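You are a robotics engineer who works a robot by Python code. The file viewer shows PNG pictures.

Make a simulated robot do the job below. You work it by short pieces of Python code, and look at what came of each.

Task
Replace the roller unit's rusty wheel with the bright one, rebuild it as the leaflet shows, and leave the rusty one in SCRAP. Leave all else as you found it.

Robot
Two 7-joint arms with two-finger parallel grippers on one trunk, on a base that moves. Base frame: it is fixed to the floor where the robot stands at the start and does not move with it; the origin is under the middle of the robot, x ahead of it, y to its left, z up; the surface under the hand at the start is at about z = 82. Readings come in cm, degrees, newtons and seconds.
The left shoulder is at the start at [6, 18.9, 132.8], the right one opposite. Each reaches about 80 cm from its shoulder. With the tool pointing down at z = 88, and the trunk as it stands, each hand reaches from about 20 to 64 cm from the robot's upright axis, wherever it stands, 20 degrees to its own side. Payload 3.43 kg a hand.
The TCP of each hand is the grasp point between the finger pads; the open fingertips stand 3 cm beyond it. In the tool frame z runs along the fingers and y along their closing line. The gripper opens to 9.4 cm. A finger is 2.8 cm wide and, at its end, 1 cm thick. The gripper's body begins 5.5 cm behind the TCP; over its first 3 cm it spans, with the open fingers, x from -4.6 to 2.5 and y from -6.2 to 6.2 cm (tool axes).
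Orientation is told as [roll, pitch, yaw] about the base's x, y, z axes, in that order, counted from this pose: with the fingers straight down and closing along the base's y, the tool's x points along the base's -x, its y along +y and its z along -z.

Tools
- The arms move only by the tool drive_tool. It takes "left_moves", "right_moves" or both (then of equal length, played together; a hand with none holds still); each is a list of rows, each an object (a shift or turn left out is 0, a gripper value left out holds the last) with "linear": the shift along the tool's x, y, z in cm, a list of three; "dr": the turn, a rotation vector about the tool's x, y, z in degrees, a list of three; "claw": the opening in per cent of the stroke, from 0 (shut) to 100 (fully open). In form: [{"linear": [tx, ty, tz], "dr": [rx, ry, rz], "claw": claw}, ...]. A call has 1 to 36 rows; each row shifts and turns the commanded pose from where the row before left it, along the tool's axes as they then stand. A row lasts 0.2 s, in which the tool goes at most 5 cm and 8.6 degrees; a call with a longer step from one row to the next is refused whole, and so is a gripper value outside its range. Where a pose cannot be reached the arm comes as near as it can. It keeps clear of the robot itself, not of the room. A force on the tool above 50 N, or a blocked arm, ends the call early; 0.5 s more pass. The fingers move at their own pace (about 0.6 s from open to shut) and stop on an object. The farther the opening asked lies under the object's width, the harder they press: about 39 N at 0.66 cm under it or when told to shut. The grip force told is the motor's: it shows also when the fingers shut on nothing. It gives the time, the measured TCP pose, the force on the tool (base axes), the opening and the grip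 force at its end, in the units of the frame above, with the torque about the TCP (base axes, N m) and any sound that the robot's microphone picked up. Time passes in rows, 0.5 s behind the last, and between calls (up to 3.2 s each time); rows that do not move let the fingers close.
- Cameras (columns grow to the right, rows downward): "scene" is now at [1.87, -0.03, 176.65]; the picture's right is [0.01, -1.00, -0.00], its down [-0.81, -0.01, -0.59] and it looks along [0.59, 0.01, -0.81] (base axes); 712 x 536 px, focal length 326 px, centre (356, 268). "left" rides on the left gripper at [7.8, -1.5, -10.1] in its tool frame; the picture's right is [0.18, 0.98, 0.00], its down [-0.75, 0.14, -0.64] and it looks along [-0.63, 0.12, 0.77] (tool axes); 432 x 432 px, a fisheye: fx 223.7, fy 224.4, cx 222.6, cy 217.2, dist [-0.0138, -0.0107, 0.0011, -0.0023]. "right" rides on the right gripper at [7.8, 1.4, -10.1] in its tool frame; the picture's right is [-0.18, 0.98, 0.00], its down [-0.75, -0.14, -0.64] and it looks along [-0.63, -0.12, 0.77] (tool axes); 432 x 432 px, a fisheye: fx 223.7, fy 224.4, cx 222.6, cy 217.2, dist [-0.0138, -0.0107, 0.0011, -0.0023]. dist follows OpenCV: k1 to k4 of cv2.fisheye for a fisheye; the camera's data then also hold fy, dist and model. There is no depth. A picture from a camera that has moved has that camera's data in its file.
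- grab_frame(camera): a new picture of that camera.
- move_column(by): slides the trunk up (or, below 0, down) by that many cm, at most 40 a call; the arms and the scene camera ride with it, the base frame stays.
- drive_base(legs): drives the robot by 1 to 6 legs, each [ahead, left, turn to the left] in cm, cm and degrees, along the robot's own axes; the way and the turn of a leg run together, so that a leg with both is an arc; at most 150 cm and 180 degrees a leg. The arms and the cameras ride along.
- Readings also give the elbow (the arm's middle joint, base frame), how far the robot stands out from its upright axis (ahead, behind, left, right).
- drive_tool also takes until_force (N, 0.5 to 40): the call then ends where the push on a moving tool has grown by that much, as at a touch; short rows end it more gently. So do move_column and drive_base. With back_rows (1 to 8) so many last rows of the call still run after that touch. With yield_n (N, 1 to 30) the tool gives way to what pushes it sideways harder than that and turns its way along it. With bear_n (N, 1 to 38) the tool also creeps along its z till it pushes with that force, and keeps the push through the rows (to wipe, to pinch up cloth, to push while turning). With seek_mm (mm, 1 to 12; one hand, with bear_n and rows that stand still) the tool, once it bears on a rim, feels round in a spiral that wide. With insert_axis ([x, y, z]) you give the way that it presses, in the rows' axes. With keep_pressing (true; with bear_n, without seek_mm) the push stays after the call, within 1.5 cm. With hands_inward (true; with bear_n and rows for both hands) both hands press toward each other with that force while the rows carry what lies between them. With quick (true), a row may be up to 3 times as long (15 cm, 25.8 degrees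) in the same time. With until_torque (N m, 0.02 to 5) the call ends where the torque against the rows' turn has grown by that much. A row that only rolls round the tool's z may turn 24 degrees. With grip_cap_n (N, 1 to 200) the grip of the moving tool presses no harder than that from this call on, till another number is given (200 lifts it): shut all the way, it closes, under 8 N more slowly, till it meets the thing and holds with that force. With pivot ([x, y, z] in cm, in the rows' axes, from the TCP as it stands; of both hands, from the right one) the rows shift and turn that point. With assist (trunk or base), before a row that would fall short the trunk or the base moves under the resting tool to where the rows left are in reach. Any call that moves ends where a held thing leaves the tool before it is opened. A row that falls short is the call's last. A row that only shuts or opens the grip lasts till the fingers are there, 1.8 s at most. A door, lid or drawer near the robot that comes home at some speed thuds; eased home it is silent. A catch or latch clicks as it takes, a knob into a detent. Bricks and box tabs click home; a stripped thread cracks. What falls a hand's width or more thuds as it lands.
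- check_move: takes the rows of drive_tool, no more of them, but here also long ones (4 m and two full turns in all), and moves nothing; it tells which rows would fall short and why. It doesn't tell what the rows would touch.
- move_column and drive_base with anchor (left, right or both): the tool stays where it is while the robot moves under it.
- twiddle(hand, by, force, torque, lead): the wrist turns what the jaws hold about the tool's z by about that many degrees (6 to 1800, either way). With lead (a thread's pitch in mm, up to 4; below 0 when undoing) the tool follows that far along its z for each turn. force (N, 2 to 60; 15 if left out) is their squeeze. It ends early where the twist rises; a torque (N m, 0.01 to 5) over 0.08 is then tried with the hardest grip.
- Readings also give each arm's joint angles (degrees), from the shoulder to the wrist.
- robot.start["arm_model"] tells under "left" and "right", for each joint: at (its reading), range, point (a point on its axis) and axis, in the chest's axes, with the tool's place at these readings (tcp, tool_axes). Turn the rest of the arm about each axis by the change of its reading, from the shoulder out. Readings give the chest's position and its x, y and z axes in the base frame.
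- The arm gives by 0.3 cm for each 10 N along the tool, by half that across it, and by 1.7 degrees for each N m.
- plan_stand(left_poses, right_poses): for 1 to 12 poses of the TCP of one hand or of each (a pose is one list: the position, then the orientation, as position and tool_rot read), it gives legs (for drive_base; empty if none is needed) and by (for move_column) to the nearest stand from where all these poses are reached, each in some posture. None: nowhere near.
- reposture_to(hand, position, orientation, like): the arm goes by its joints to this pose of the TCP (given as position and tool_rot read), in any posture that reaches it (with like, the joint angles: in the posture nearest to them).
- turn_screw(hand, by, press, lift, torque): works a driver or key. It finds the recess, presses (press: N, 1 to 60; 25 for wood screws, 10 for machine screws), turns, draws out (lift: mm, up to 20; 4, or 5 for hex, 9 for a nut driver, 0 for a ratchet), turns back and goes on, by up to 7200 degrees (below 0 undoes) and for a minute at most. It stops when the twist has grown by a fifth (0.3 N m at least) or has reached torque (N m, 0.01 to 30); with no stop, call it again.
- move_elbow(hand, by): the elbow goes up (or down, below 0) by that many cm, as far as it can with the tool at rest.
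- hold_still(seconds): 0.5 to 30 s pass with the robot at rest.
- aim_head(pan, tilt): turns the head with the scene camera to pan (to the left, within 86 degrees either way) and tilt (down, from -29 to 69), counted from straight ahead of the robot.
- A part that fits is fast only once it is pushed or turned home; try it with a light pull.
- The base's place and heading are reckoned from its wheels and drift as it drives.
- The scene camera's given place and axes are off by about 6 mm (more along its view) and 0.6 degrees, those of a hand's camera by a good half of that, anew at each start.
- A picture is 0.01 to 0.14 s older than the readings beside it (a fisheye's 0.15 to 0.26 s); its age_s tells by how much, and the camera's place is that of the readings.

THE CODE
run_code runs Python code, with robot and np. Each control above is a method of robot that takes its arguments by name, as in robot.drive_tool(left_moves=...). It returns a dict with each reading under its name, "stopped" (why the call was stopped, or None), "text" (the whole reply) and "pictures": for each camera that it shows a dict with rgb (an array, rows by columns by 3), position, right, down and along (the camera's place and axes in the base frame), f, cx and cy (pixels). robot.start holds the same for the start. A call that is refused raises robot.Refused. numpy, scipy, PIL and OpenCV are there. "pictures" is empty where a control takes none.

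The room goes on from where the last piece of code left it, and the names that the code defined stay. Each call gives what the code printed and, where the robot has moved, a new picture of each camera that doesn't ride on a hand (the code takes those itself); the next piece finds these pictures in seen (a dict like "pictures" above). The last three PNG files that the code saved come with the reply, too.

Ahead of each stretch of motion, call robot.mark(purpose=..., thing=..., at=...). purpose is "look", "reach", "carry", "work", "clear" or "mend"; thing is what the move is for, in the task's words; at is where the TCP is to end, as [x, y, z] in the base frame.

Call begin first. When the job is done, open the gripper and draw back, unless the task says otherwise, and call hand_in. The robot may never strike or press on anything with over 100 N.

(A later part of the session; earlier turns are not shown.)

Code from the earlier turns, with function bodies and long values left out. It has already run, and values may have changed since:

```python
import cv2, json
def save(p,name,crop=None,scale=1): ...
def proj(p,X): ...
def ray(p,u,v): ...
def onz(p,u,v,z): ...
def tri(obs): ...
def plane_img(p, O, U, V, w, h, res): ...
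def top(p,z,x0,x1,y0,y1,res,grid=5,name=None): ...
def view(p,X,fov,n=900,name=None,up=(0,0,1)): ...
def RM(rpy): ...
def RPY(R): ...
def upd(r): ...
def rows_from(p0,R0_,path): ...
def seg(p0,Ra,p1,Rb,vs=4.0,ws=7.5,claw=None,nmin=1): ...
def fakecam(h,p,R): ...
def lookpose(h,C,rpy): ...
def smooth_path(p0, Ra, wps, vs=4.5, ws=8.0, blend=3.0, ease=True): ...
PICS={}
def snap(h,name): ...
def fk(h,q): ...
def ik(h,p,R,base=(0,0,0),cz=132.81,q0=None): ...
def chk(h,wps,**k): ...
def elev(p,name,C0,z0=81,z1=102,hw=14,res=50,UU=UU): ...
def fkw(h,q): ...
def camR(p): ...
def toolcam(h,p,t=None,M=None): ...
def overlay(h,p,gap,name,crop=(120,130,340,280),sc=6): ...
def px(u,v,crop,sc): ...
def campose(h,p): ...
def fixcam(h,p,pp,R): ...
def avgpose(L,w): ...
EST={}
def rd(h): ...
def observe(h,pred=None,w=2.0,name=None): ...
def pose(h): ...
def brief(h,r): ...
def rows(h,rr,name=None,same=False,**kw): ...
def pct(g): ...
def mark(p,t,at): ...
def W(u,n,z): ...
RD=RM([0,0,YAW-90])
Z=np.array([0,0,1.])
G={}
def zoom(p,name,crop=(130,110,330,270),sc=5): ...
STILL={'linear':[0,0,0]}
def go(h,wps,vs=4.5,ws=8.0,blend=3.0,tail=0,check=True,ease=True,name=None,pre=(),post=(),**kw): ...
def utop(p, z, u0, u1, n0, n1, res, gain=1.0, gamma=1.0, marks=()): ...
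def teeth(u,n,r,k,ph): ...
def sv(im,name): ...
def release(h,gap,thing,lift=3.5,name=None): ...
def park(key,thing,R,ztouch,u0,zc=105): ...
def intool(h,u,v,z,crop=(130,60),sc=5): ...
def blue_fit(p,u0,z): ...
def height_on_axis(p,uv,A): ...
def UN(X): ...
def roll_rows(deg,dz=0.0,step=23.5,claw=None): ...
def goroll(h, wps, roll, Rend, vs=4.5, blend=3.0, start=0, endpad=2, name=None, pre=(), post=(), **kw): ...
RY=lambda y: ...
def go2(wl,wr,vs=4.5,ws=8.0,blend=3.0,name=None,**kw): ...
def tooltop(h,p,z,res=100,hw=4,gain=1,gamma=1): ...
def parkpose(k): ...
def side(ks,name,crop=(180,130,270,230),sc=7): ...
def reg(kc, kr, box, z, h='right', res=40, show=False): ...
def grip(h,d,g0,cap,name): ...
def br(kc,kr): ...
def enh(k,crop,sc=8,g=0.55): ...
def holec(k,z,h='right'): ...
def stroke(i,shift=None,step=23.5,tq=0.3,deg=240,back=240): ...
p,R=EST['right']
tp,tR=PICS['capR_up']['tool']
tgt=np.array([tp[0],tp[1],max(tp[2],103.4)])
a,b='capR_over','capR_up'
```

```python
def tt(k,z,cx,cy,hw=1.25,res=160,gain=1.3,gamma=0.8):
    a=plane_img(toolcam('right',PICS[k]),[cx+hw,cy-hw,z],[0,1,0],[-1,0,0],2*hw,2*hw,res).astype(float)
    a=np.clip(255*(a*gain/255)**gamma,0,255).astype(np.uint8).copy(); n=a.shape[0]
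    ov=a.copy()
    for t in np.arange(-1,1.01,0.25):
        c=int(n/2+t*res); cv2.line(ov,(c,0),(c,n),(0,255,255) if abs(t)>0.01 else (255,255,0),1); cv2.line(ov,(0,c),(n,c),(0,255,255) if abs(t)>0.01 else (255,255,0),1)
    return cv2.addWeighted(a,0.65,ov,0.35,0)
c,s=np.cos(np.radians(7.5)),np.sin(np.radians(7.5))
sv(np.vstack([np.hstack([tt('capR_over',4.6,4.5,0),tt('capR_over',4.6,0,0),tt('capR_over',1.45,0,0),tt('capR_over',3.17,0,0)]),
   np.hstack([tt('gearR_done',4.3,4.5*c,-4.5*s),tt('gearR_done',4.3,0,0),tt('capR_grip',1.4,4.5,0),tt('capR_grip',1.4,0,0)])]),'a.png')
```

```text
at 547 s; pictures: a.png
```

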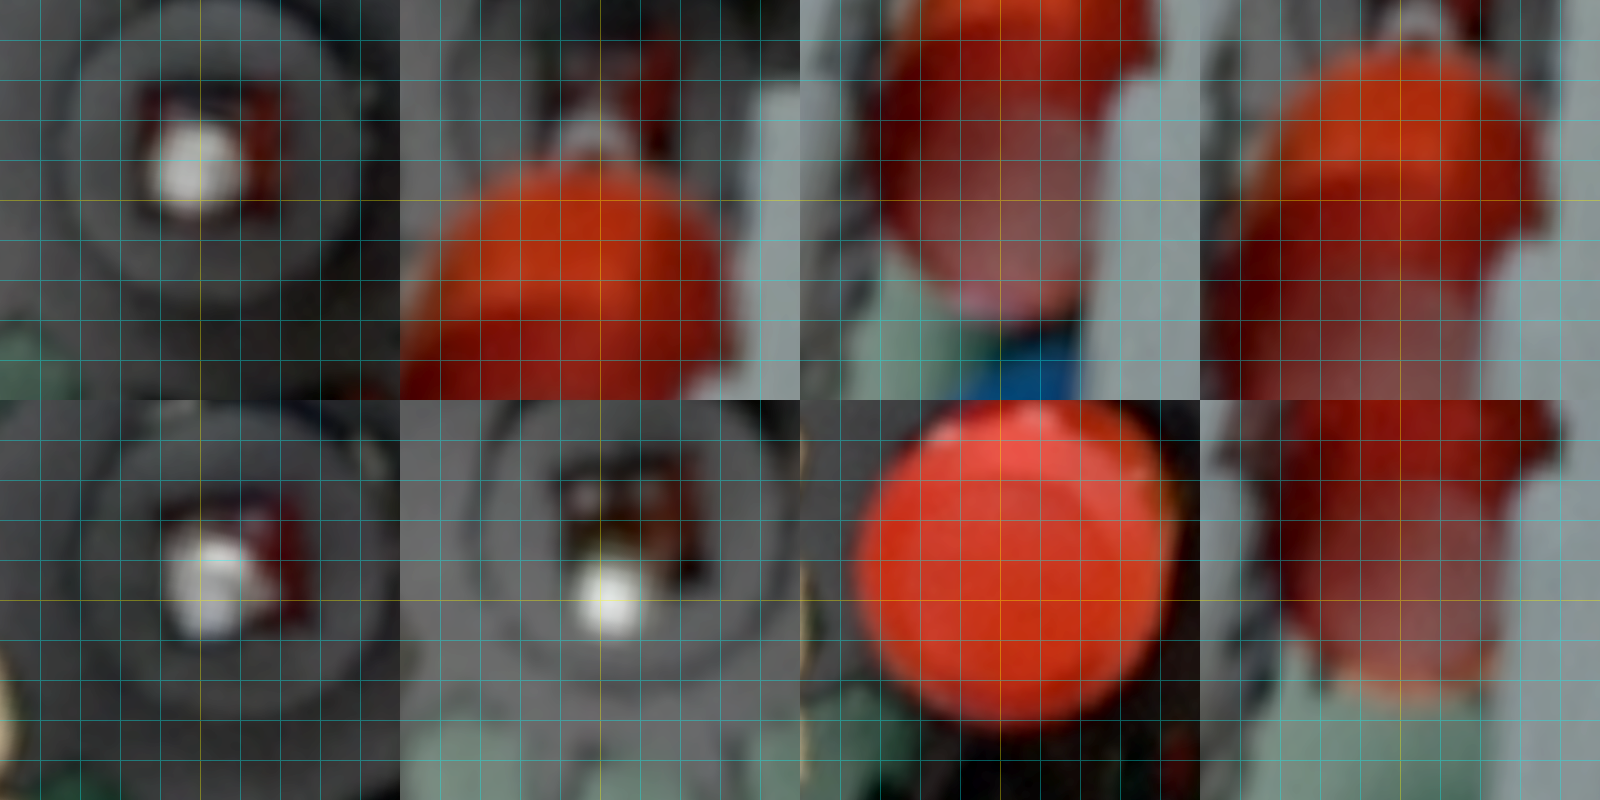

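```python
p,R=EST['right']; q=p+R@np.array([0.10,-0.07,0]); print(q)
mark('carry','red cap',[q[0],q[1],101.45])
r=go('right',[(np.array([q[0],q[1],103.2]),RD,None,0.6),(np.array([q[0],q[1],101.2]),RD,None,0.35)],blend=0.3,until_force=8,name='capR_in')
print(r.get('heard'))
print('held',reg('capR_in','capR_grip',(-1.0,1.8,-0.75,0.75),1.6))
side(['capR_grip','capR_in'],'a.png',crop=(150,70,300,260),sc=5)
```

```text
[ 54.33 -21.34 103.94]
right t 549.2 pos [54.32, -21.4, 101.63] rot [0.0, 0.0, -96.8] F [-1.1, 0.5, 1.9] T [0.02, 0.03, 0.01] gap 1.86 gf 32.9 stop stopped in row 8 (right hand): the force on the tool changed by as much as was asked; the commanded pose now lies on the row's line, as far along as the tool got
   > stopped in row 8 (right hand): the force on the tool changed by as much as was asked; the commanded pose now lies on the row's line, as far along as the tool got
   est [ 54.26 -21.37 101.67] [  0.01   0.   -96.84] meas-pred None
None
held (array([-0.06,  0.  ], dtype=float32), 0.98)
at 549 s; pictures: scene, a.png
```

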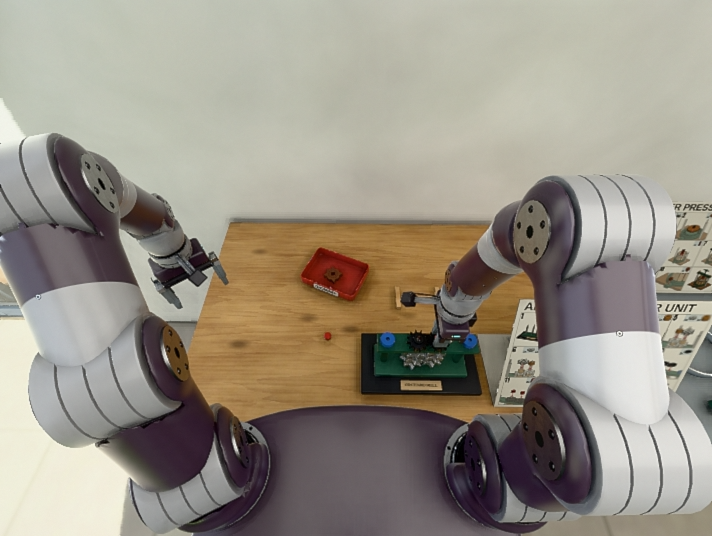

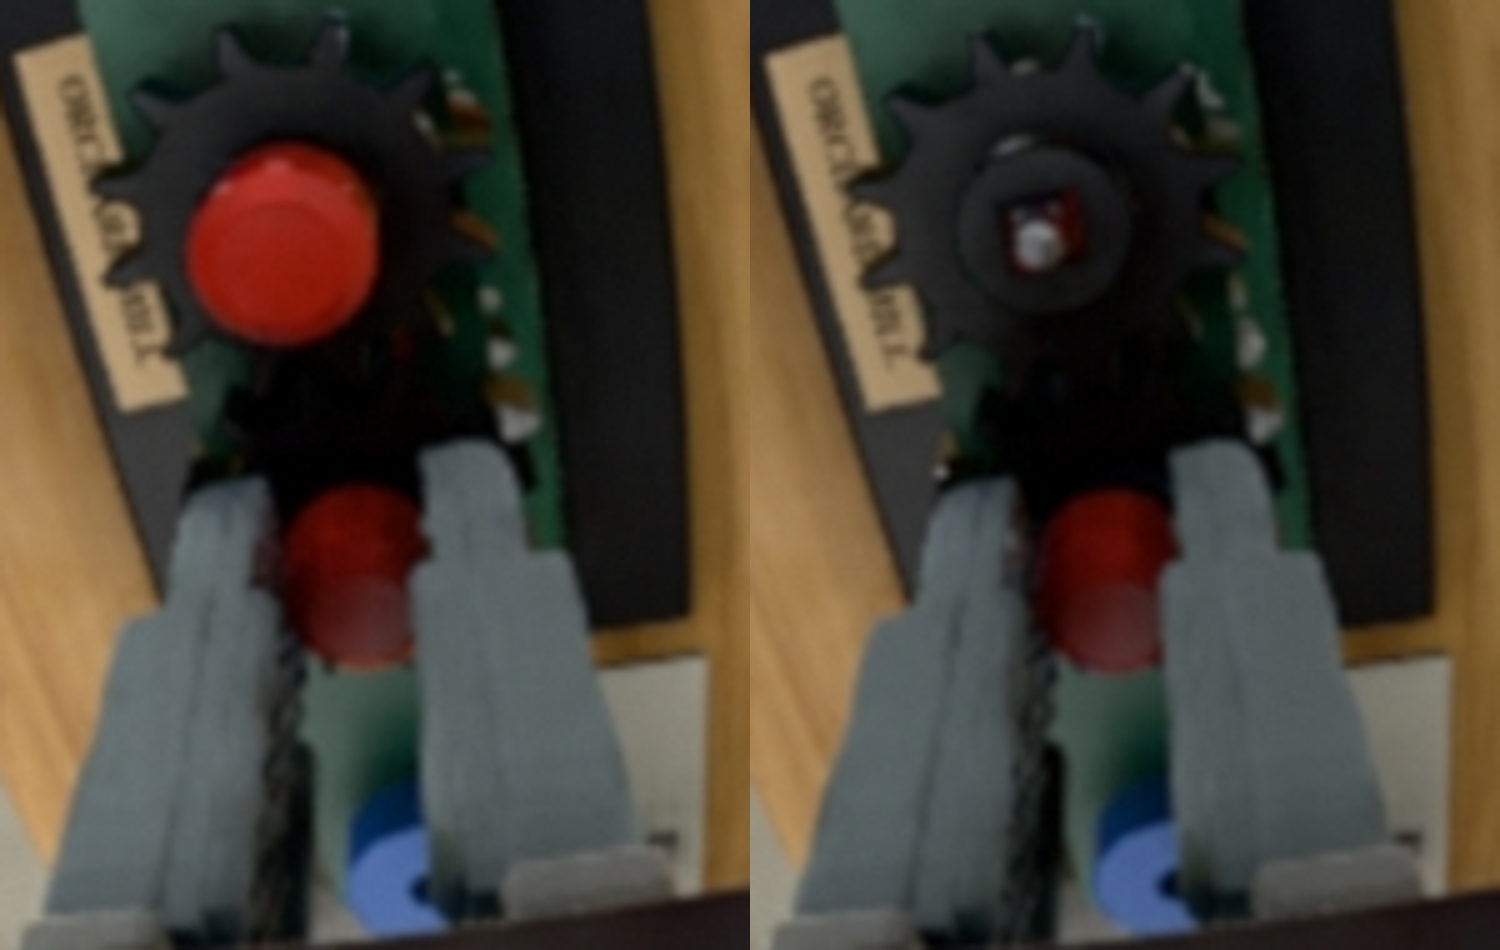

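```python
mark('work','red cap',[54.3,-21.38,101.45])
r=rows('right',[STILL]*6,name='capR_press',bear_n=18)
print(r.get('heard'))
print('held',reg('capR_press','capR_in',(-1.0,1.8,-0.75,0.75),1.6))
side(['capR_grip','capR_press'],'a.png',crop=(150,70,300,260),sc=5)
```

```text
right t 550.6 pos [54.26, -21.44, 101.62] rot [0.0, -0.1, -97.0] F [-2.3, 0.1, 19.2] T [-0.02, 0.15, 0.05] gap 1.86 gf 32.6 stop None
   > left_mean force: [0.08, -0.06, -0.1]
   > right_mean force: [-2.49, 0.81, 14.22]
   > heard: snap
   est [ 54.28 -21.37 101.62] [  0.06  -0.05 -96.91] meas-pred None
snap
held (array([-0.01, -0.  ], dtype=float32), 0.99)
at 551 s; pictures: scene, a.png
```

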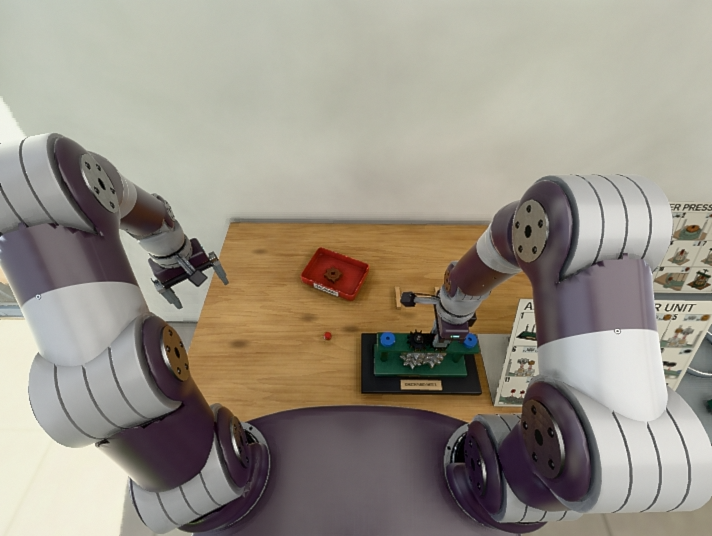

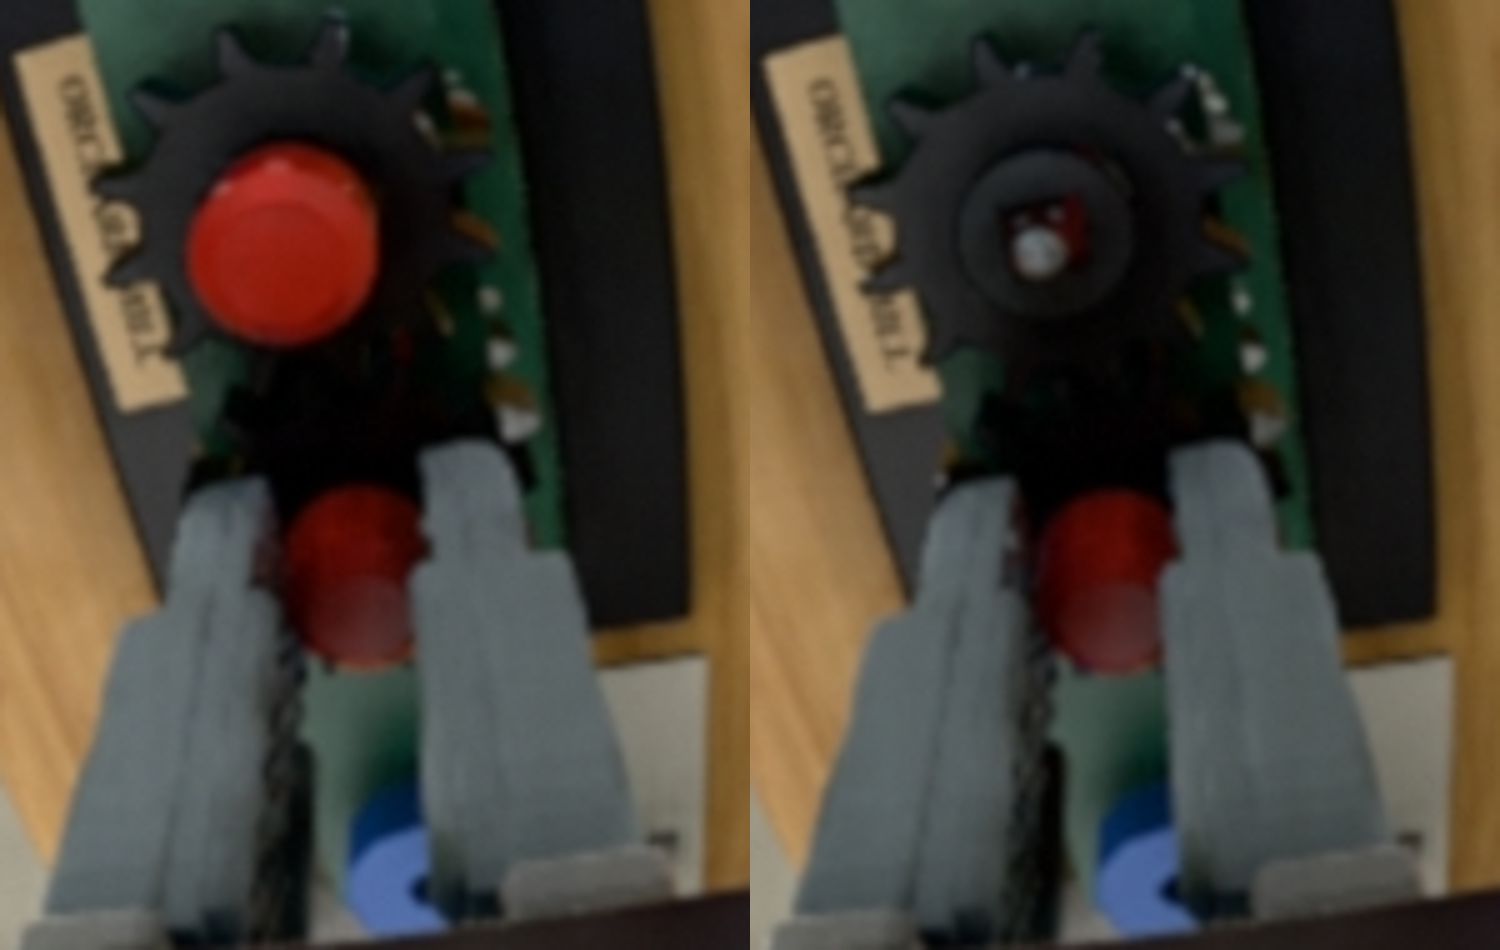

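```python
r=robot.grab_frame(camera='right'); print({k:v for k,v in r.items() if k!='pictures'})
```

```text
{'stopped': None, 'text': 'taken', 'taken': ''}
at 551 s; pictures: none, as the robot has not moved
```

```python
r=upd(robot.hold_still(seconds=0.5)); print(r['right_position'],r['right_ft_force'],r.get('right_mean force'))
f=r['right_mean force'][2]
d=(f+3.0)*0.03; print('lift',d)
n=max(2,int(np.ceil(d/0.15)))
r=rows('right',[{'linear':[0,0,-d/n]}]*n+[STILL]*3,name='capR_pull')
print(r.get('heard'))
```

```text
[54.26, -21.44, 101.62] [-3.3, 1.4, 19.7] [-3.13, 0.53, 19.26]
lift 0.6678000000000001
right t 552.8 pos [54.26, -21.45, 101.62] rot [0.0, 0.0, -96.8] F [-1.1, 1.7, -1.7] T [-0.02, 0.0, 0.01] gap 1.86 gf 33.1 stop None
   > left_mean force: [-0.52, -0.37, -0.31]
   > right_mean force: [-0.45, 1.87, -1.79]
   est [ 54.28 -21.38 101.62] [  0.04   0.06 -96.8 ] meas-pred None
None
at 553 s; pictures: scene
```

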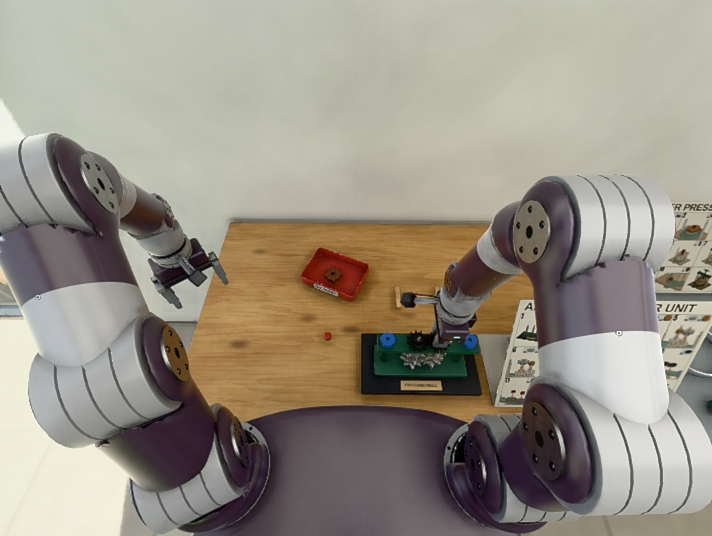

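```python
def wt(p,z,cx,cy,hw=2.5,res=80):
    a=plane_img(p,[cx+hw,cy+hw,z],[0,-1,0],[-1,0,0],2*hw,2*hw,res).copy(); n=a.shape[0]; ov=a.copy()
    for t in np.arange(-2,2.01,1):
        c=int(n/2+t*res); col=(0,255,255) if abs(t)>0.01 else (255,255,0); cv2.line(ov,(c,0),(c,n),col,1); cv2.line(ov,(0,c),(n,c),col,1)
    return cv2.addWeighted(a,0.65,ov,0.35,0)
sv(np.hstack([wt(PICS[k],83.0,64.6,4.3) for k in ['gearL_pick','capR_pick','nutR_pick']]+[wt(seen['scene'],83.0,64.6,4.3)]),'a.png')
```

```text
at 553 s; pictures: a.png
```

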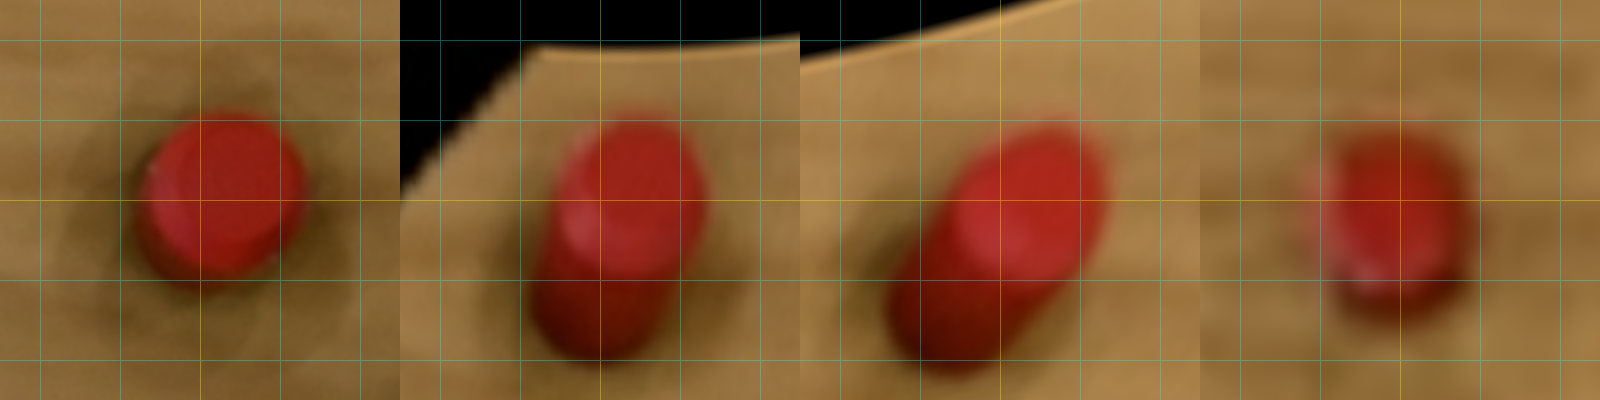

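```python
r=release('right',4.2,'red cap',lift=3.0,name='capR_done')
p,R=EST['right']; pk=np.array([64.35,4.1,85.17])
mark('reach','red cap',pk)
r=go('right',[(np.array([pk[0]-1.5,pk[1]-4.0,104.0]),RD,None),(pk+7*Z,RD,None),(pk,RD,None,2.0)],name='capL_pick')
print('cap vs capR_pick',reg('capL_pick','capR_pick',(-1.0,1.8,-1.1,1.1),1.6))
side(['capR_pick','capL_pick'],'a.png',crop=(170,130,280,250),sc=6)
side(['capL_pre','capR_done'],'b.png',crop=(150,70,300,260),sc=5)
```

```text
right t 554.1 pos [54.47, -21.5, 104.57] rot [0.0, 0.0, -96.8] F [-0.6, -0.1, 0.2] T [-0.01, -0.03, 0.02] gap 4.18 gf 0.0 stop None
   est [ 54.36 -21.42 104.6 ] [  0.04   0.03 -96.79] meas-pred [ 0.17 -0.08 -0.03]
right t 557.3 pos [64.26, 4.2, 85.32] rot [-0.1, 0.0, -96.8] F [0.2, -0.4, -0.6] T [0.0, 0.02, 0.03] gap 4.18 gf 0.0 stop None
   est [64.31  4.15 85.24] [ -0.03  -0.02 -96.85] meas-pred [-0.08  0.1   0.13]
cap vs capR_pick (array([-0.29,  0.35], dtype=float32), 0.92)
at 557 s; pictures: scene, a.png, b.png
```

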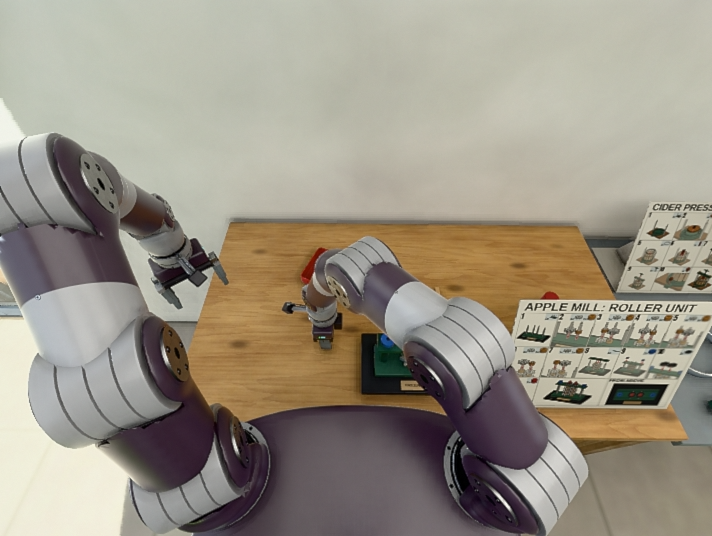

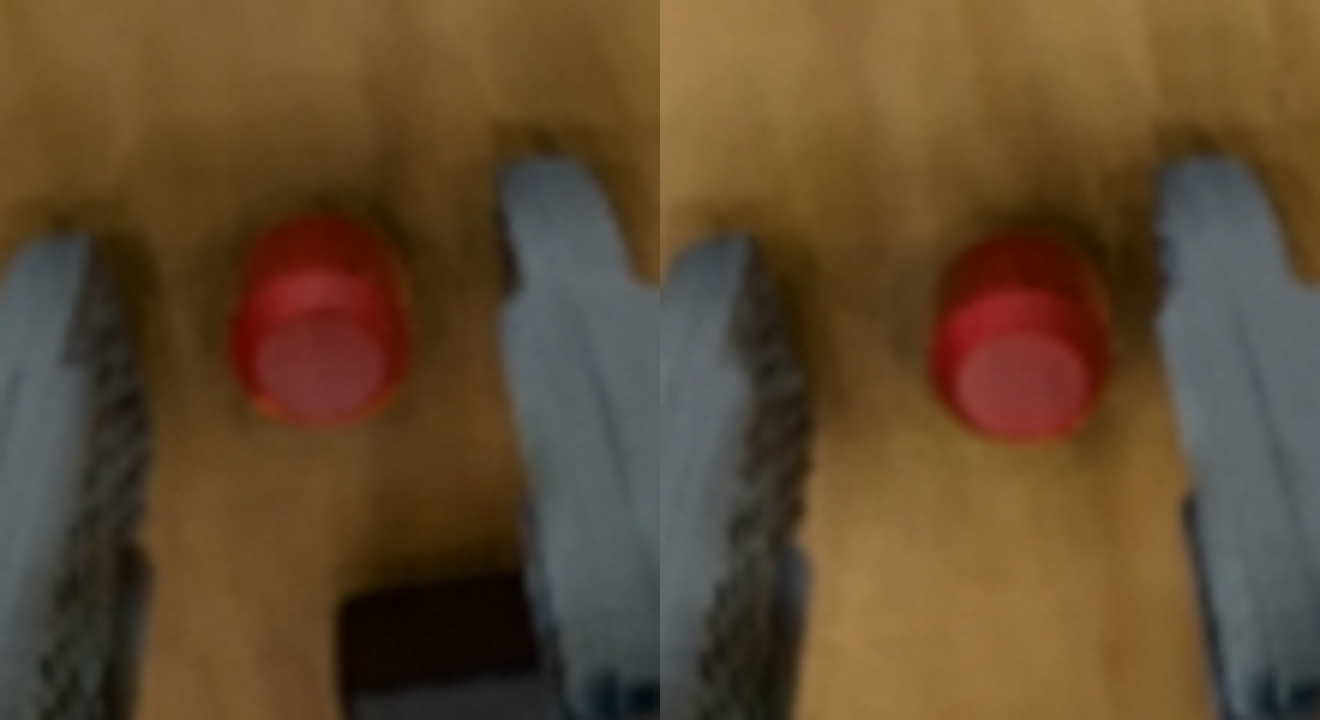

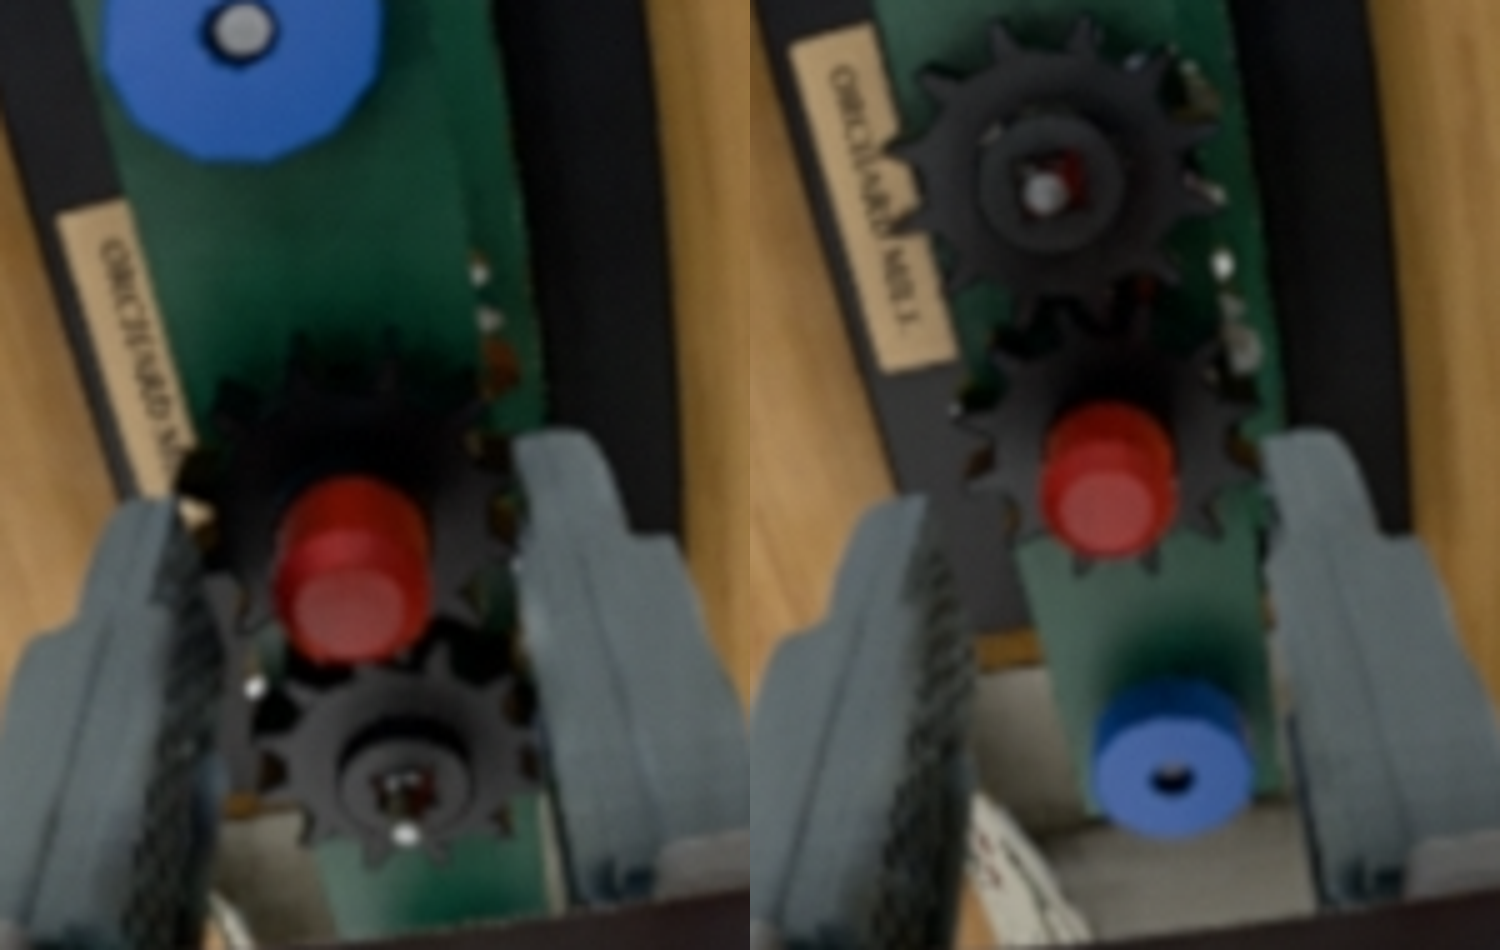

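```python
r=grip('right',[-0.22,0.35,0.05],4.2,35,'capL_regrip')
print('cap',reg('capL_regrip','capR_regrip',(-1.0,1.8,-0.75,0.75),1.6))
p,R=EST['right']; tp,tR=PICS['capL_up']['tool']; print(tp,RPY(tR), PICS['capL_grip']['tool'][0], PICS['capL_pre']['tool'][0])
mark('carry','red cap',[54.83,-16.93,101.6])
tgt=np.array([54.83,-16.95,103.95])
r=go('right',[(p+np.array([0,0,8.]),RD,None),(np.array([p[0]-1.5,p[1]-4,105.0]),RD,None),(np.array([tgt[0],tgt[1],105.3]),RD,None),(tgt,RD,None,1.5)],name='capL_over')
print('held',reg('capL_over','capR_over',(-1.0,1.8,-0.75,0.75),1.6))
side(['capL_up','capL_over'],'a.png',crop=(150,70,300,260),sc=5)
sv(np.vstack([np.hstack([tt(k,4.6,0,0),tt(k,1.45,0,0),tt(k,3.17,0,0)]) for k in ['capR_over','capL_over']]),'b.png')
```

```text
right t 558.8 pos [64.6, 3.99, 85.17] rot [0.0, 0.0, -96.7] F [-0.2, 0.0, 0.1] T [-0.02, -0.01, 0.02] gap 1.87 gf 34.8 stop None
   > left_mean force: [-0.16, 0.24, 0.14]
   > right_mean force: [0.16, 0.18, 0.08]
   est [64.61  3.91 85.15] [ -0.    -0.02 -96.77] meas-pred [-0.05  0.04 -0.07]
cap (array([0.1 , 0.03], dtype=float32), 0.96)
[ 54.82 -17.12 103.95] [  0.1    0.03 -96.66] [ 54.82 -17.09 101.43] [ 54.86 -17.07 101.43]
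right t 561.6 pos [54.83, -17.3, 103.81] rot [0.0, 0.1, -96.8] F [-0.2, 0.4, -1.0] T [-0.03, 0.04, -0.01] gap 1.87 gf 34.7 stop None
   est [ 54.84 -17.09 103.9 ] [  0.02   0.03 -96.83] meas-pred [ 0.02 -0.28 -0.09]
held (array([0.08, 0.  ], dtype=float32), 0.92)
at 562 s; pictures: scene, a.png, b.png
```

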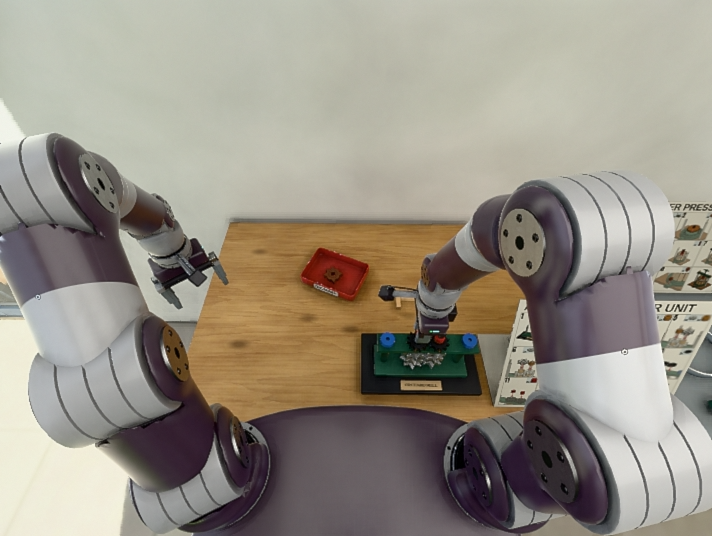

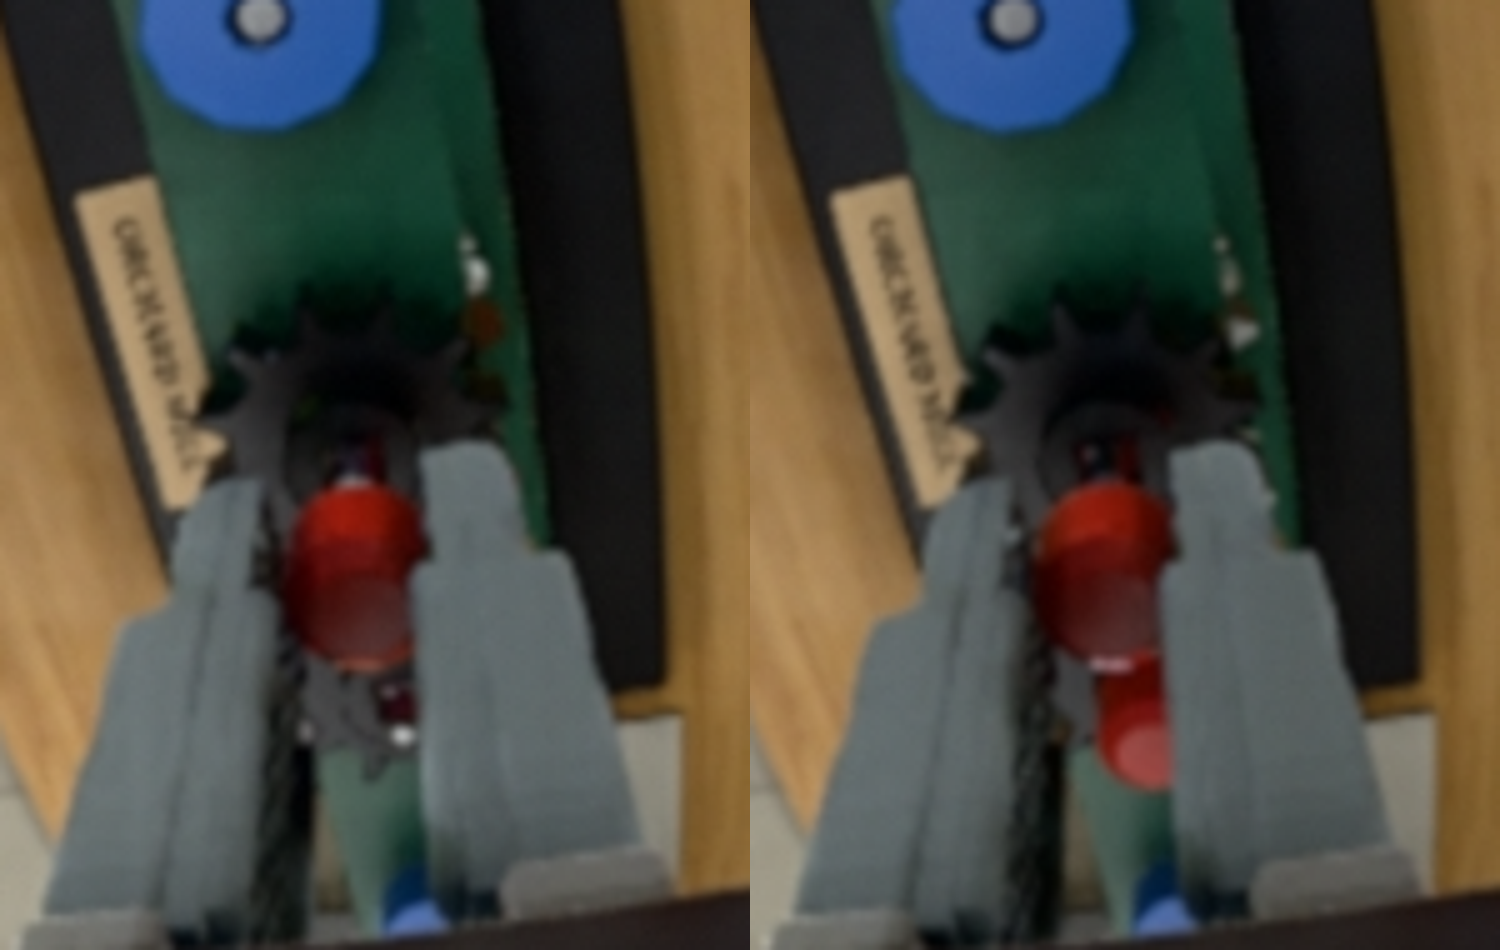

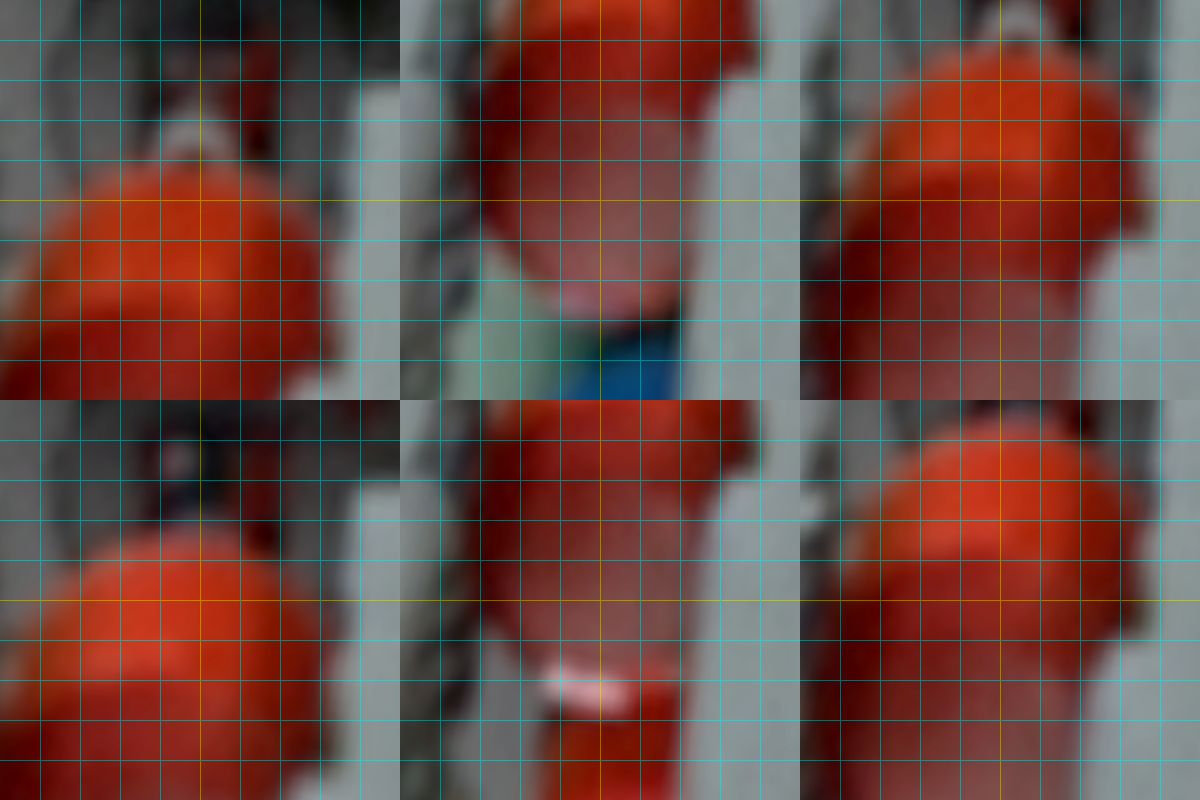

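```python
a,b='capL_over','capL_up'
print('stud',reg(a,b,(6.3,7.6,-0.6,0.6),6.1),'held',reg(a,b,(-0.3,1.8,-0.75,0.75),1.6),'label',reg(a,b,(-2,3,-7.5,-3.5),19.4))
p,R=EST['right']; q=p+R@np.array([-0.04,-0.03,0]); print(q)
mark('carry','red cap',[q[0],q[1],101.6])
r=go('right',[(np.array([q[0],q[1],103.2]),RD,None,0.6),(np.array([q[0],q[1],101.2]),RD,None,0.35)],blend=0.3,until_force=8,name='capL_in')
print(r.get('heard'))
side(['capL_grip','capL_in'],'a.png',crop=(150,70,300,260),sc=5)
```

```text
stud (array([-0.04,  0.03], dtype=float32), 0.97) held (array([ 0.01, -0.  ], dtype=float32), 0.97) label (array([-0.03,  0.12], dtype=float32), 0.99)
[ 54.81 -17.13 103.9 ]
right t 564.0 pos [54.85, -17.03, 101.63] rot [0.0, 0.0, -96.8] F [-0.6, -0.1, 2.6] T [-0.06, 0.03, 0.0] gap 1.87 gf 34.3 stop stopped in row 8 (right hand): the force on the tool changed by as much as was asked; the commanded pose now lies on the row's line, as far along as the tool got
   > stopped in row 8 (right hand): the force on the tool changed by as much as was asked; the commanded pose now lies on the row's line, as far along as the tool got
   est [ 54.81 -17.02 101.67] [  0.    -0.04 -96.78] meas-pred None
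None
at 564 s; pictures: scene, a.png
```

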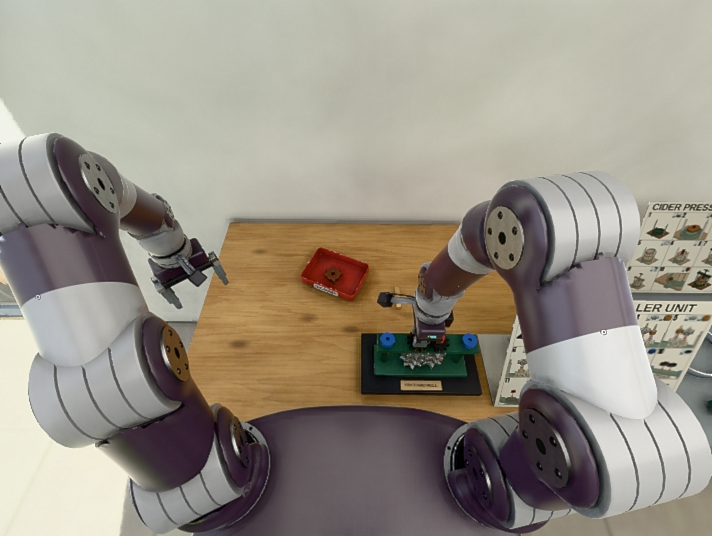

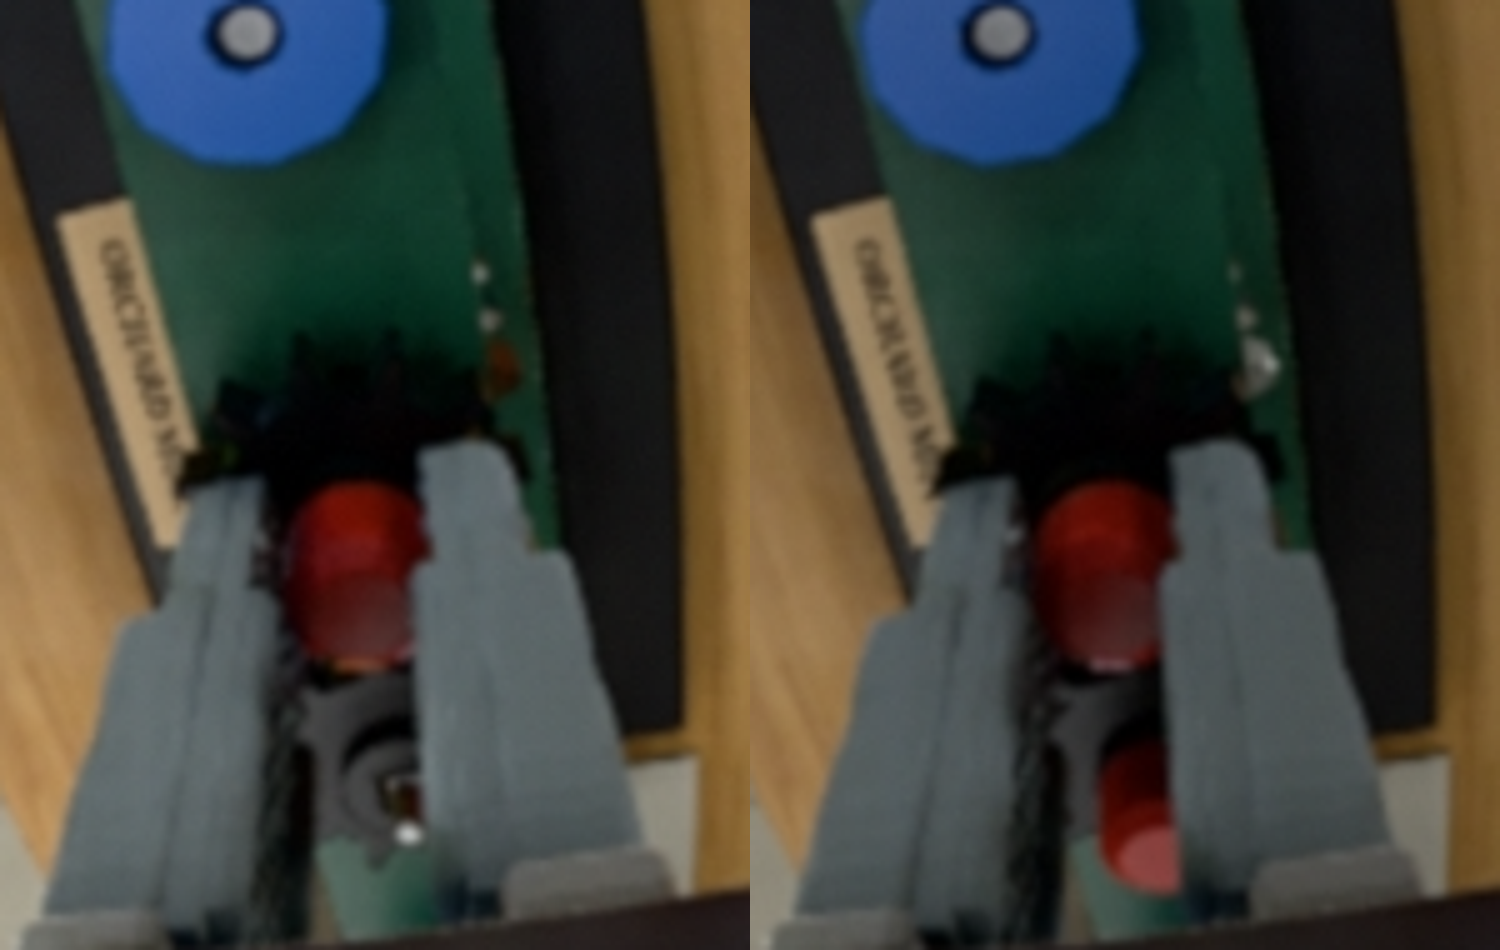

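```python
mark('work','red cap',[54.83,-17.02,101.6])
r=rows('right',[STILL]*6,name='capL_press',bear_n=18)
print(r.get('heard'))
if r.get('heard') and 'snap' in str(r.get('heard')):
    f=r['right_ft_force'][2]; d=(f+3.3)*0.03; n=max(2,int(np.ceil(d/0.15)))
    r=rows('right',[{'linear':[0,0,-d/n]}]*n+[STILL]*3,name='capL_pull')
    print(r.get('heard'))
```

```text
right t 565.5 pos [54.74, -17.01, 101.43] rot [0.1, 0.0, -96.7] F [-1.4, 0.0, 17.5] T [-0.05, 0.08, 0.02] gap 1.87 gf 34.6 stop None
   > left_mean force: [-0.04, -0.1, -0.04]
   > right_mean force: [-0.92, -0.02, 14.9]
   > heard: snap
   est [ 54.77 -17.01 101.43] [  0.12  -0.01 -96.7 ] meas-pred None
snap
right t 567.2 pos [54.75, -17.01, 101.43] rot [0.0, 0.0, -96.7] F [0.1, 1.1, -1.2] T [-0.03, 0.0, 0.03] gap 1.87 gf 34.8 stop None
   > left_mean force: [-0.24, 0.0, 0.09]
   > right_mean force: [-0.19, 1.7, -1.49]
   est [ 54.77 -17.01 101.43] [  0.01   0.   -96.7 ] meas-pred None
None
at 567 s; pictures: scene
```

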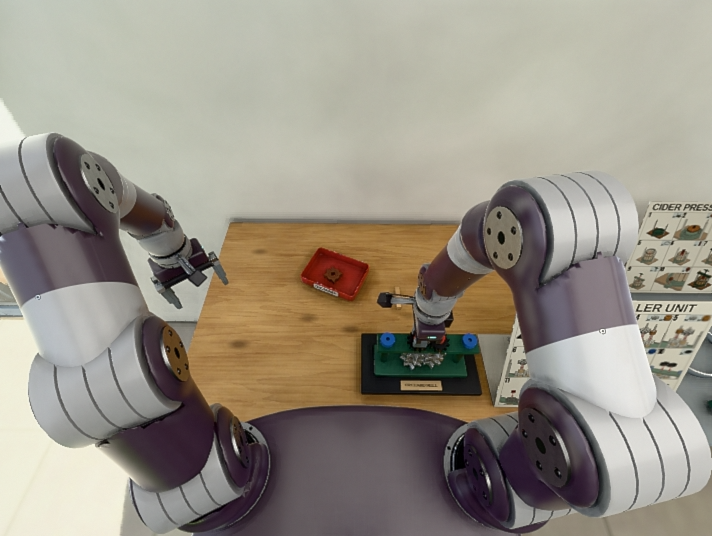

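```python
r=release('right',4.4,'red cap',lift=3.2,name='capL_done')
p,R=EST['right']; tgt=np.array([56.0,-22.0,117.0]); mark('clear','roller unit',tgt)
r=go('right',[(tgt,RD,100)],name='final')
side(['capL_done'],'a.png',crop=(150,50,300,270),sc=5)
zoom(PICS['final'],'b.png',crop=(150,60,300,220),sc=6)
print(seen.keys())
```

```text
right t 568.5 pos [54.84, -17.03, 104.69] rot [-0.1, 0.1, -97.2] F [-0.4, -0.5, -0.3] T [-0.01, -0.01, 0.0] gap 4.41 gf 0.2 stop None
   est [ 54.75 -17.01 104.67] [ -0.01   0.01 -96.97] meas-pred [-0.04 -0.    0.09]
right t 569.7 pos [55.95, -22.07, 116.92] rot [-0.1, 0.2, -97.2] F [-0.2, 0.7, 0.0] T [0.01, 0.01, 0.02] gap 9.36 gf 0.1 stop None
   est [ 55.96 -22.01 116.95] [ -0.01   0.09 -97.07] meas-pred [-0.08 -0.02 -0.1 ]
dict_keys(['scene'])
at 570 s; pictures: scene, a.png, b.png
```

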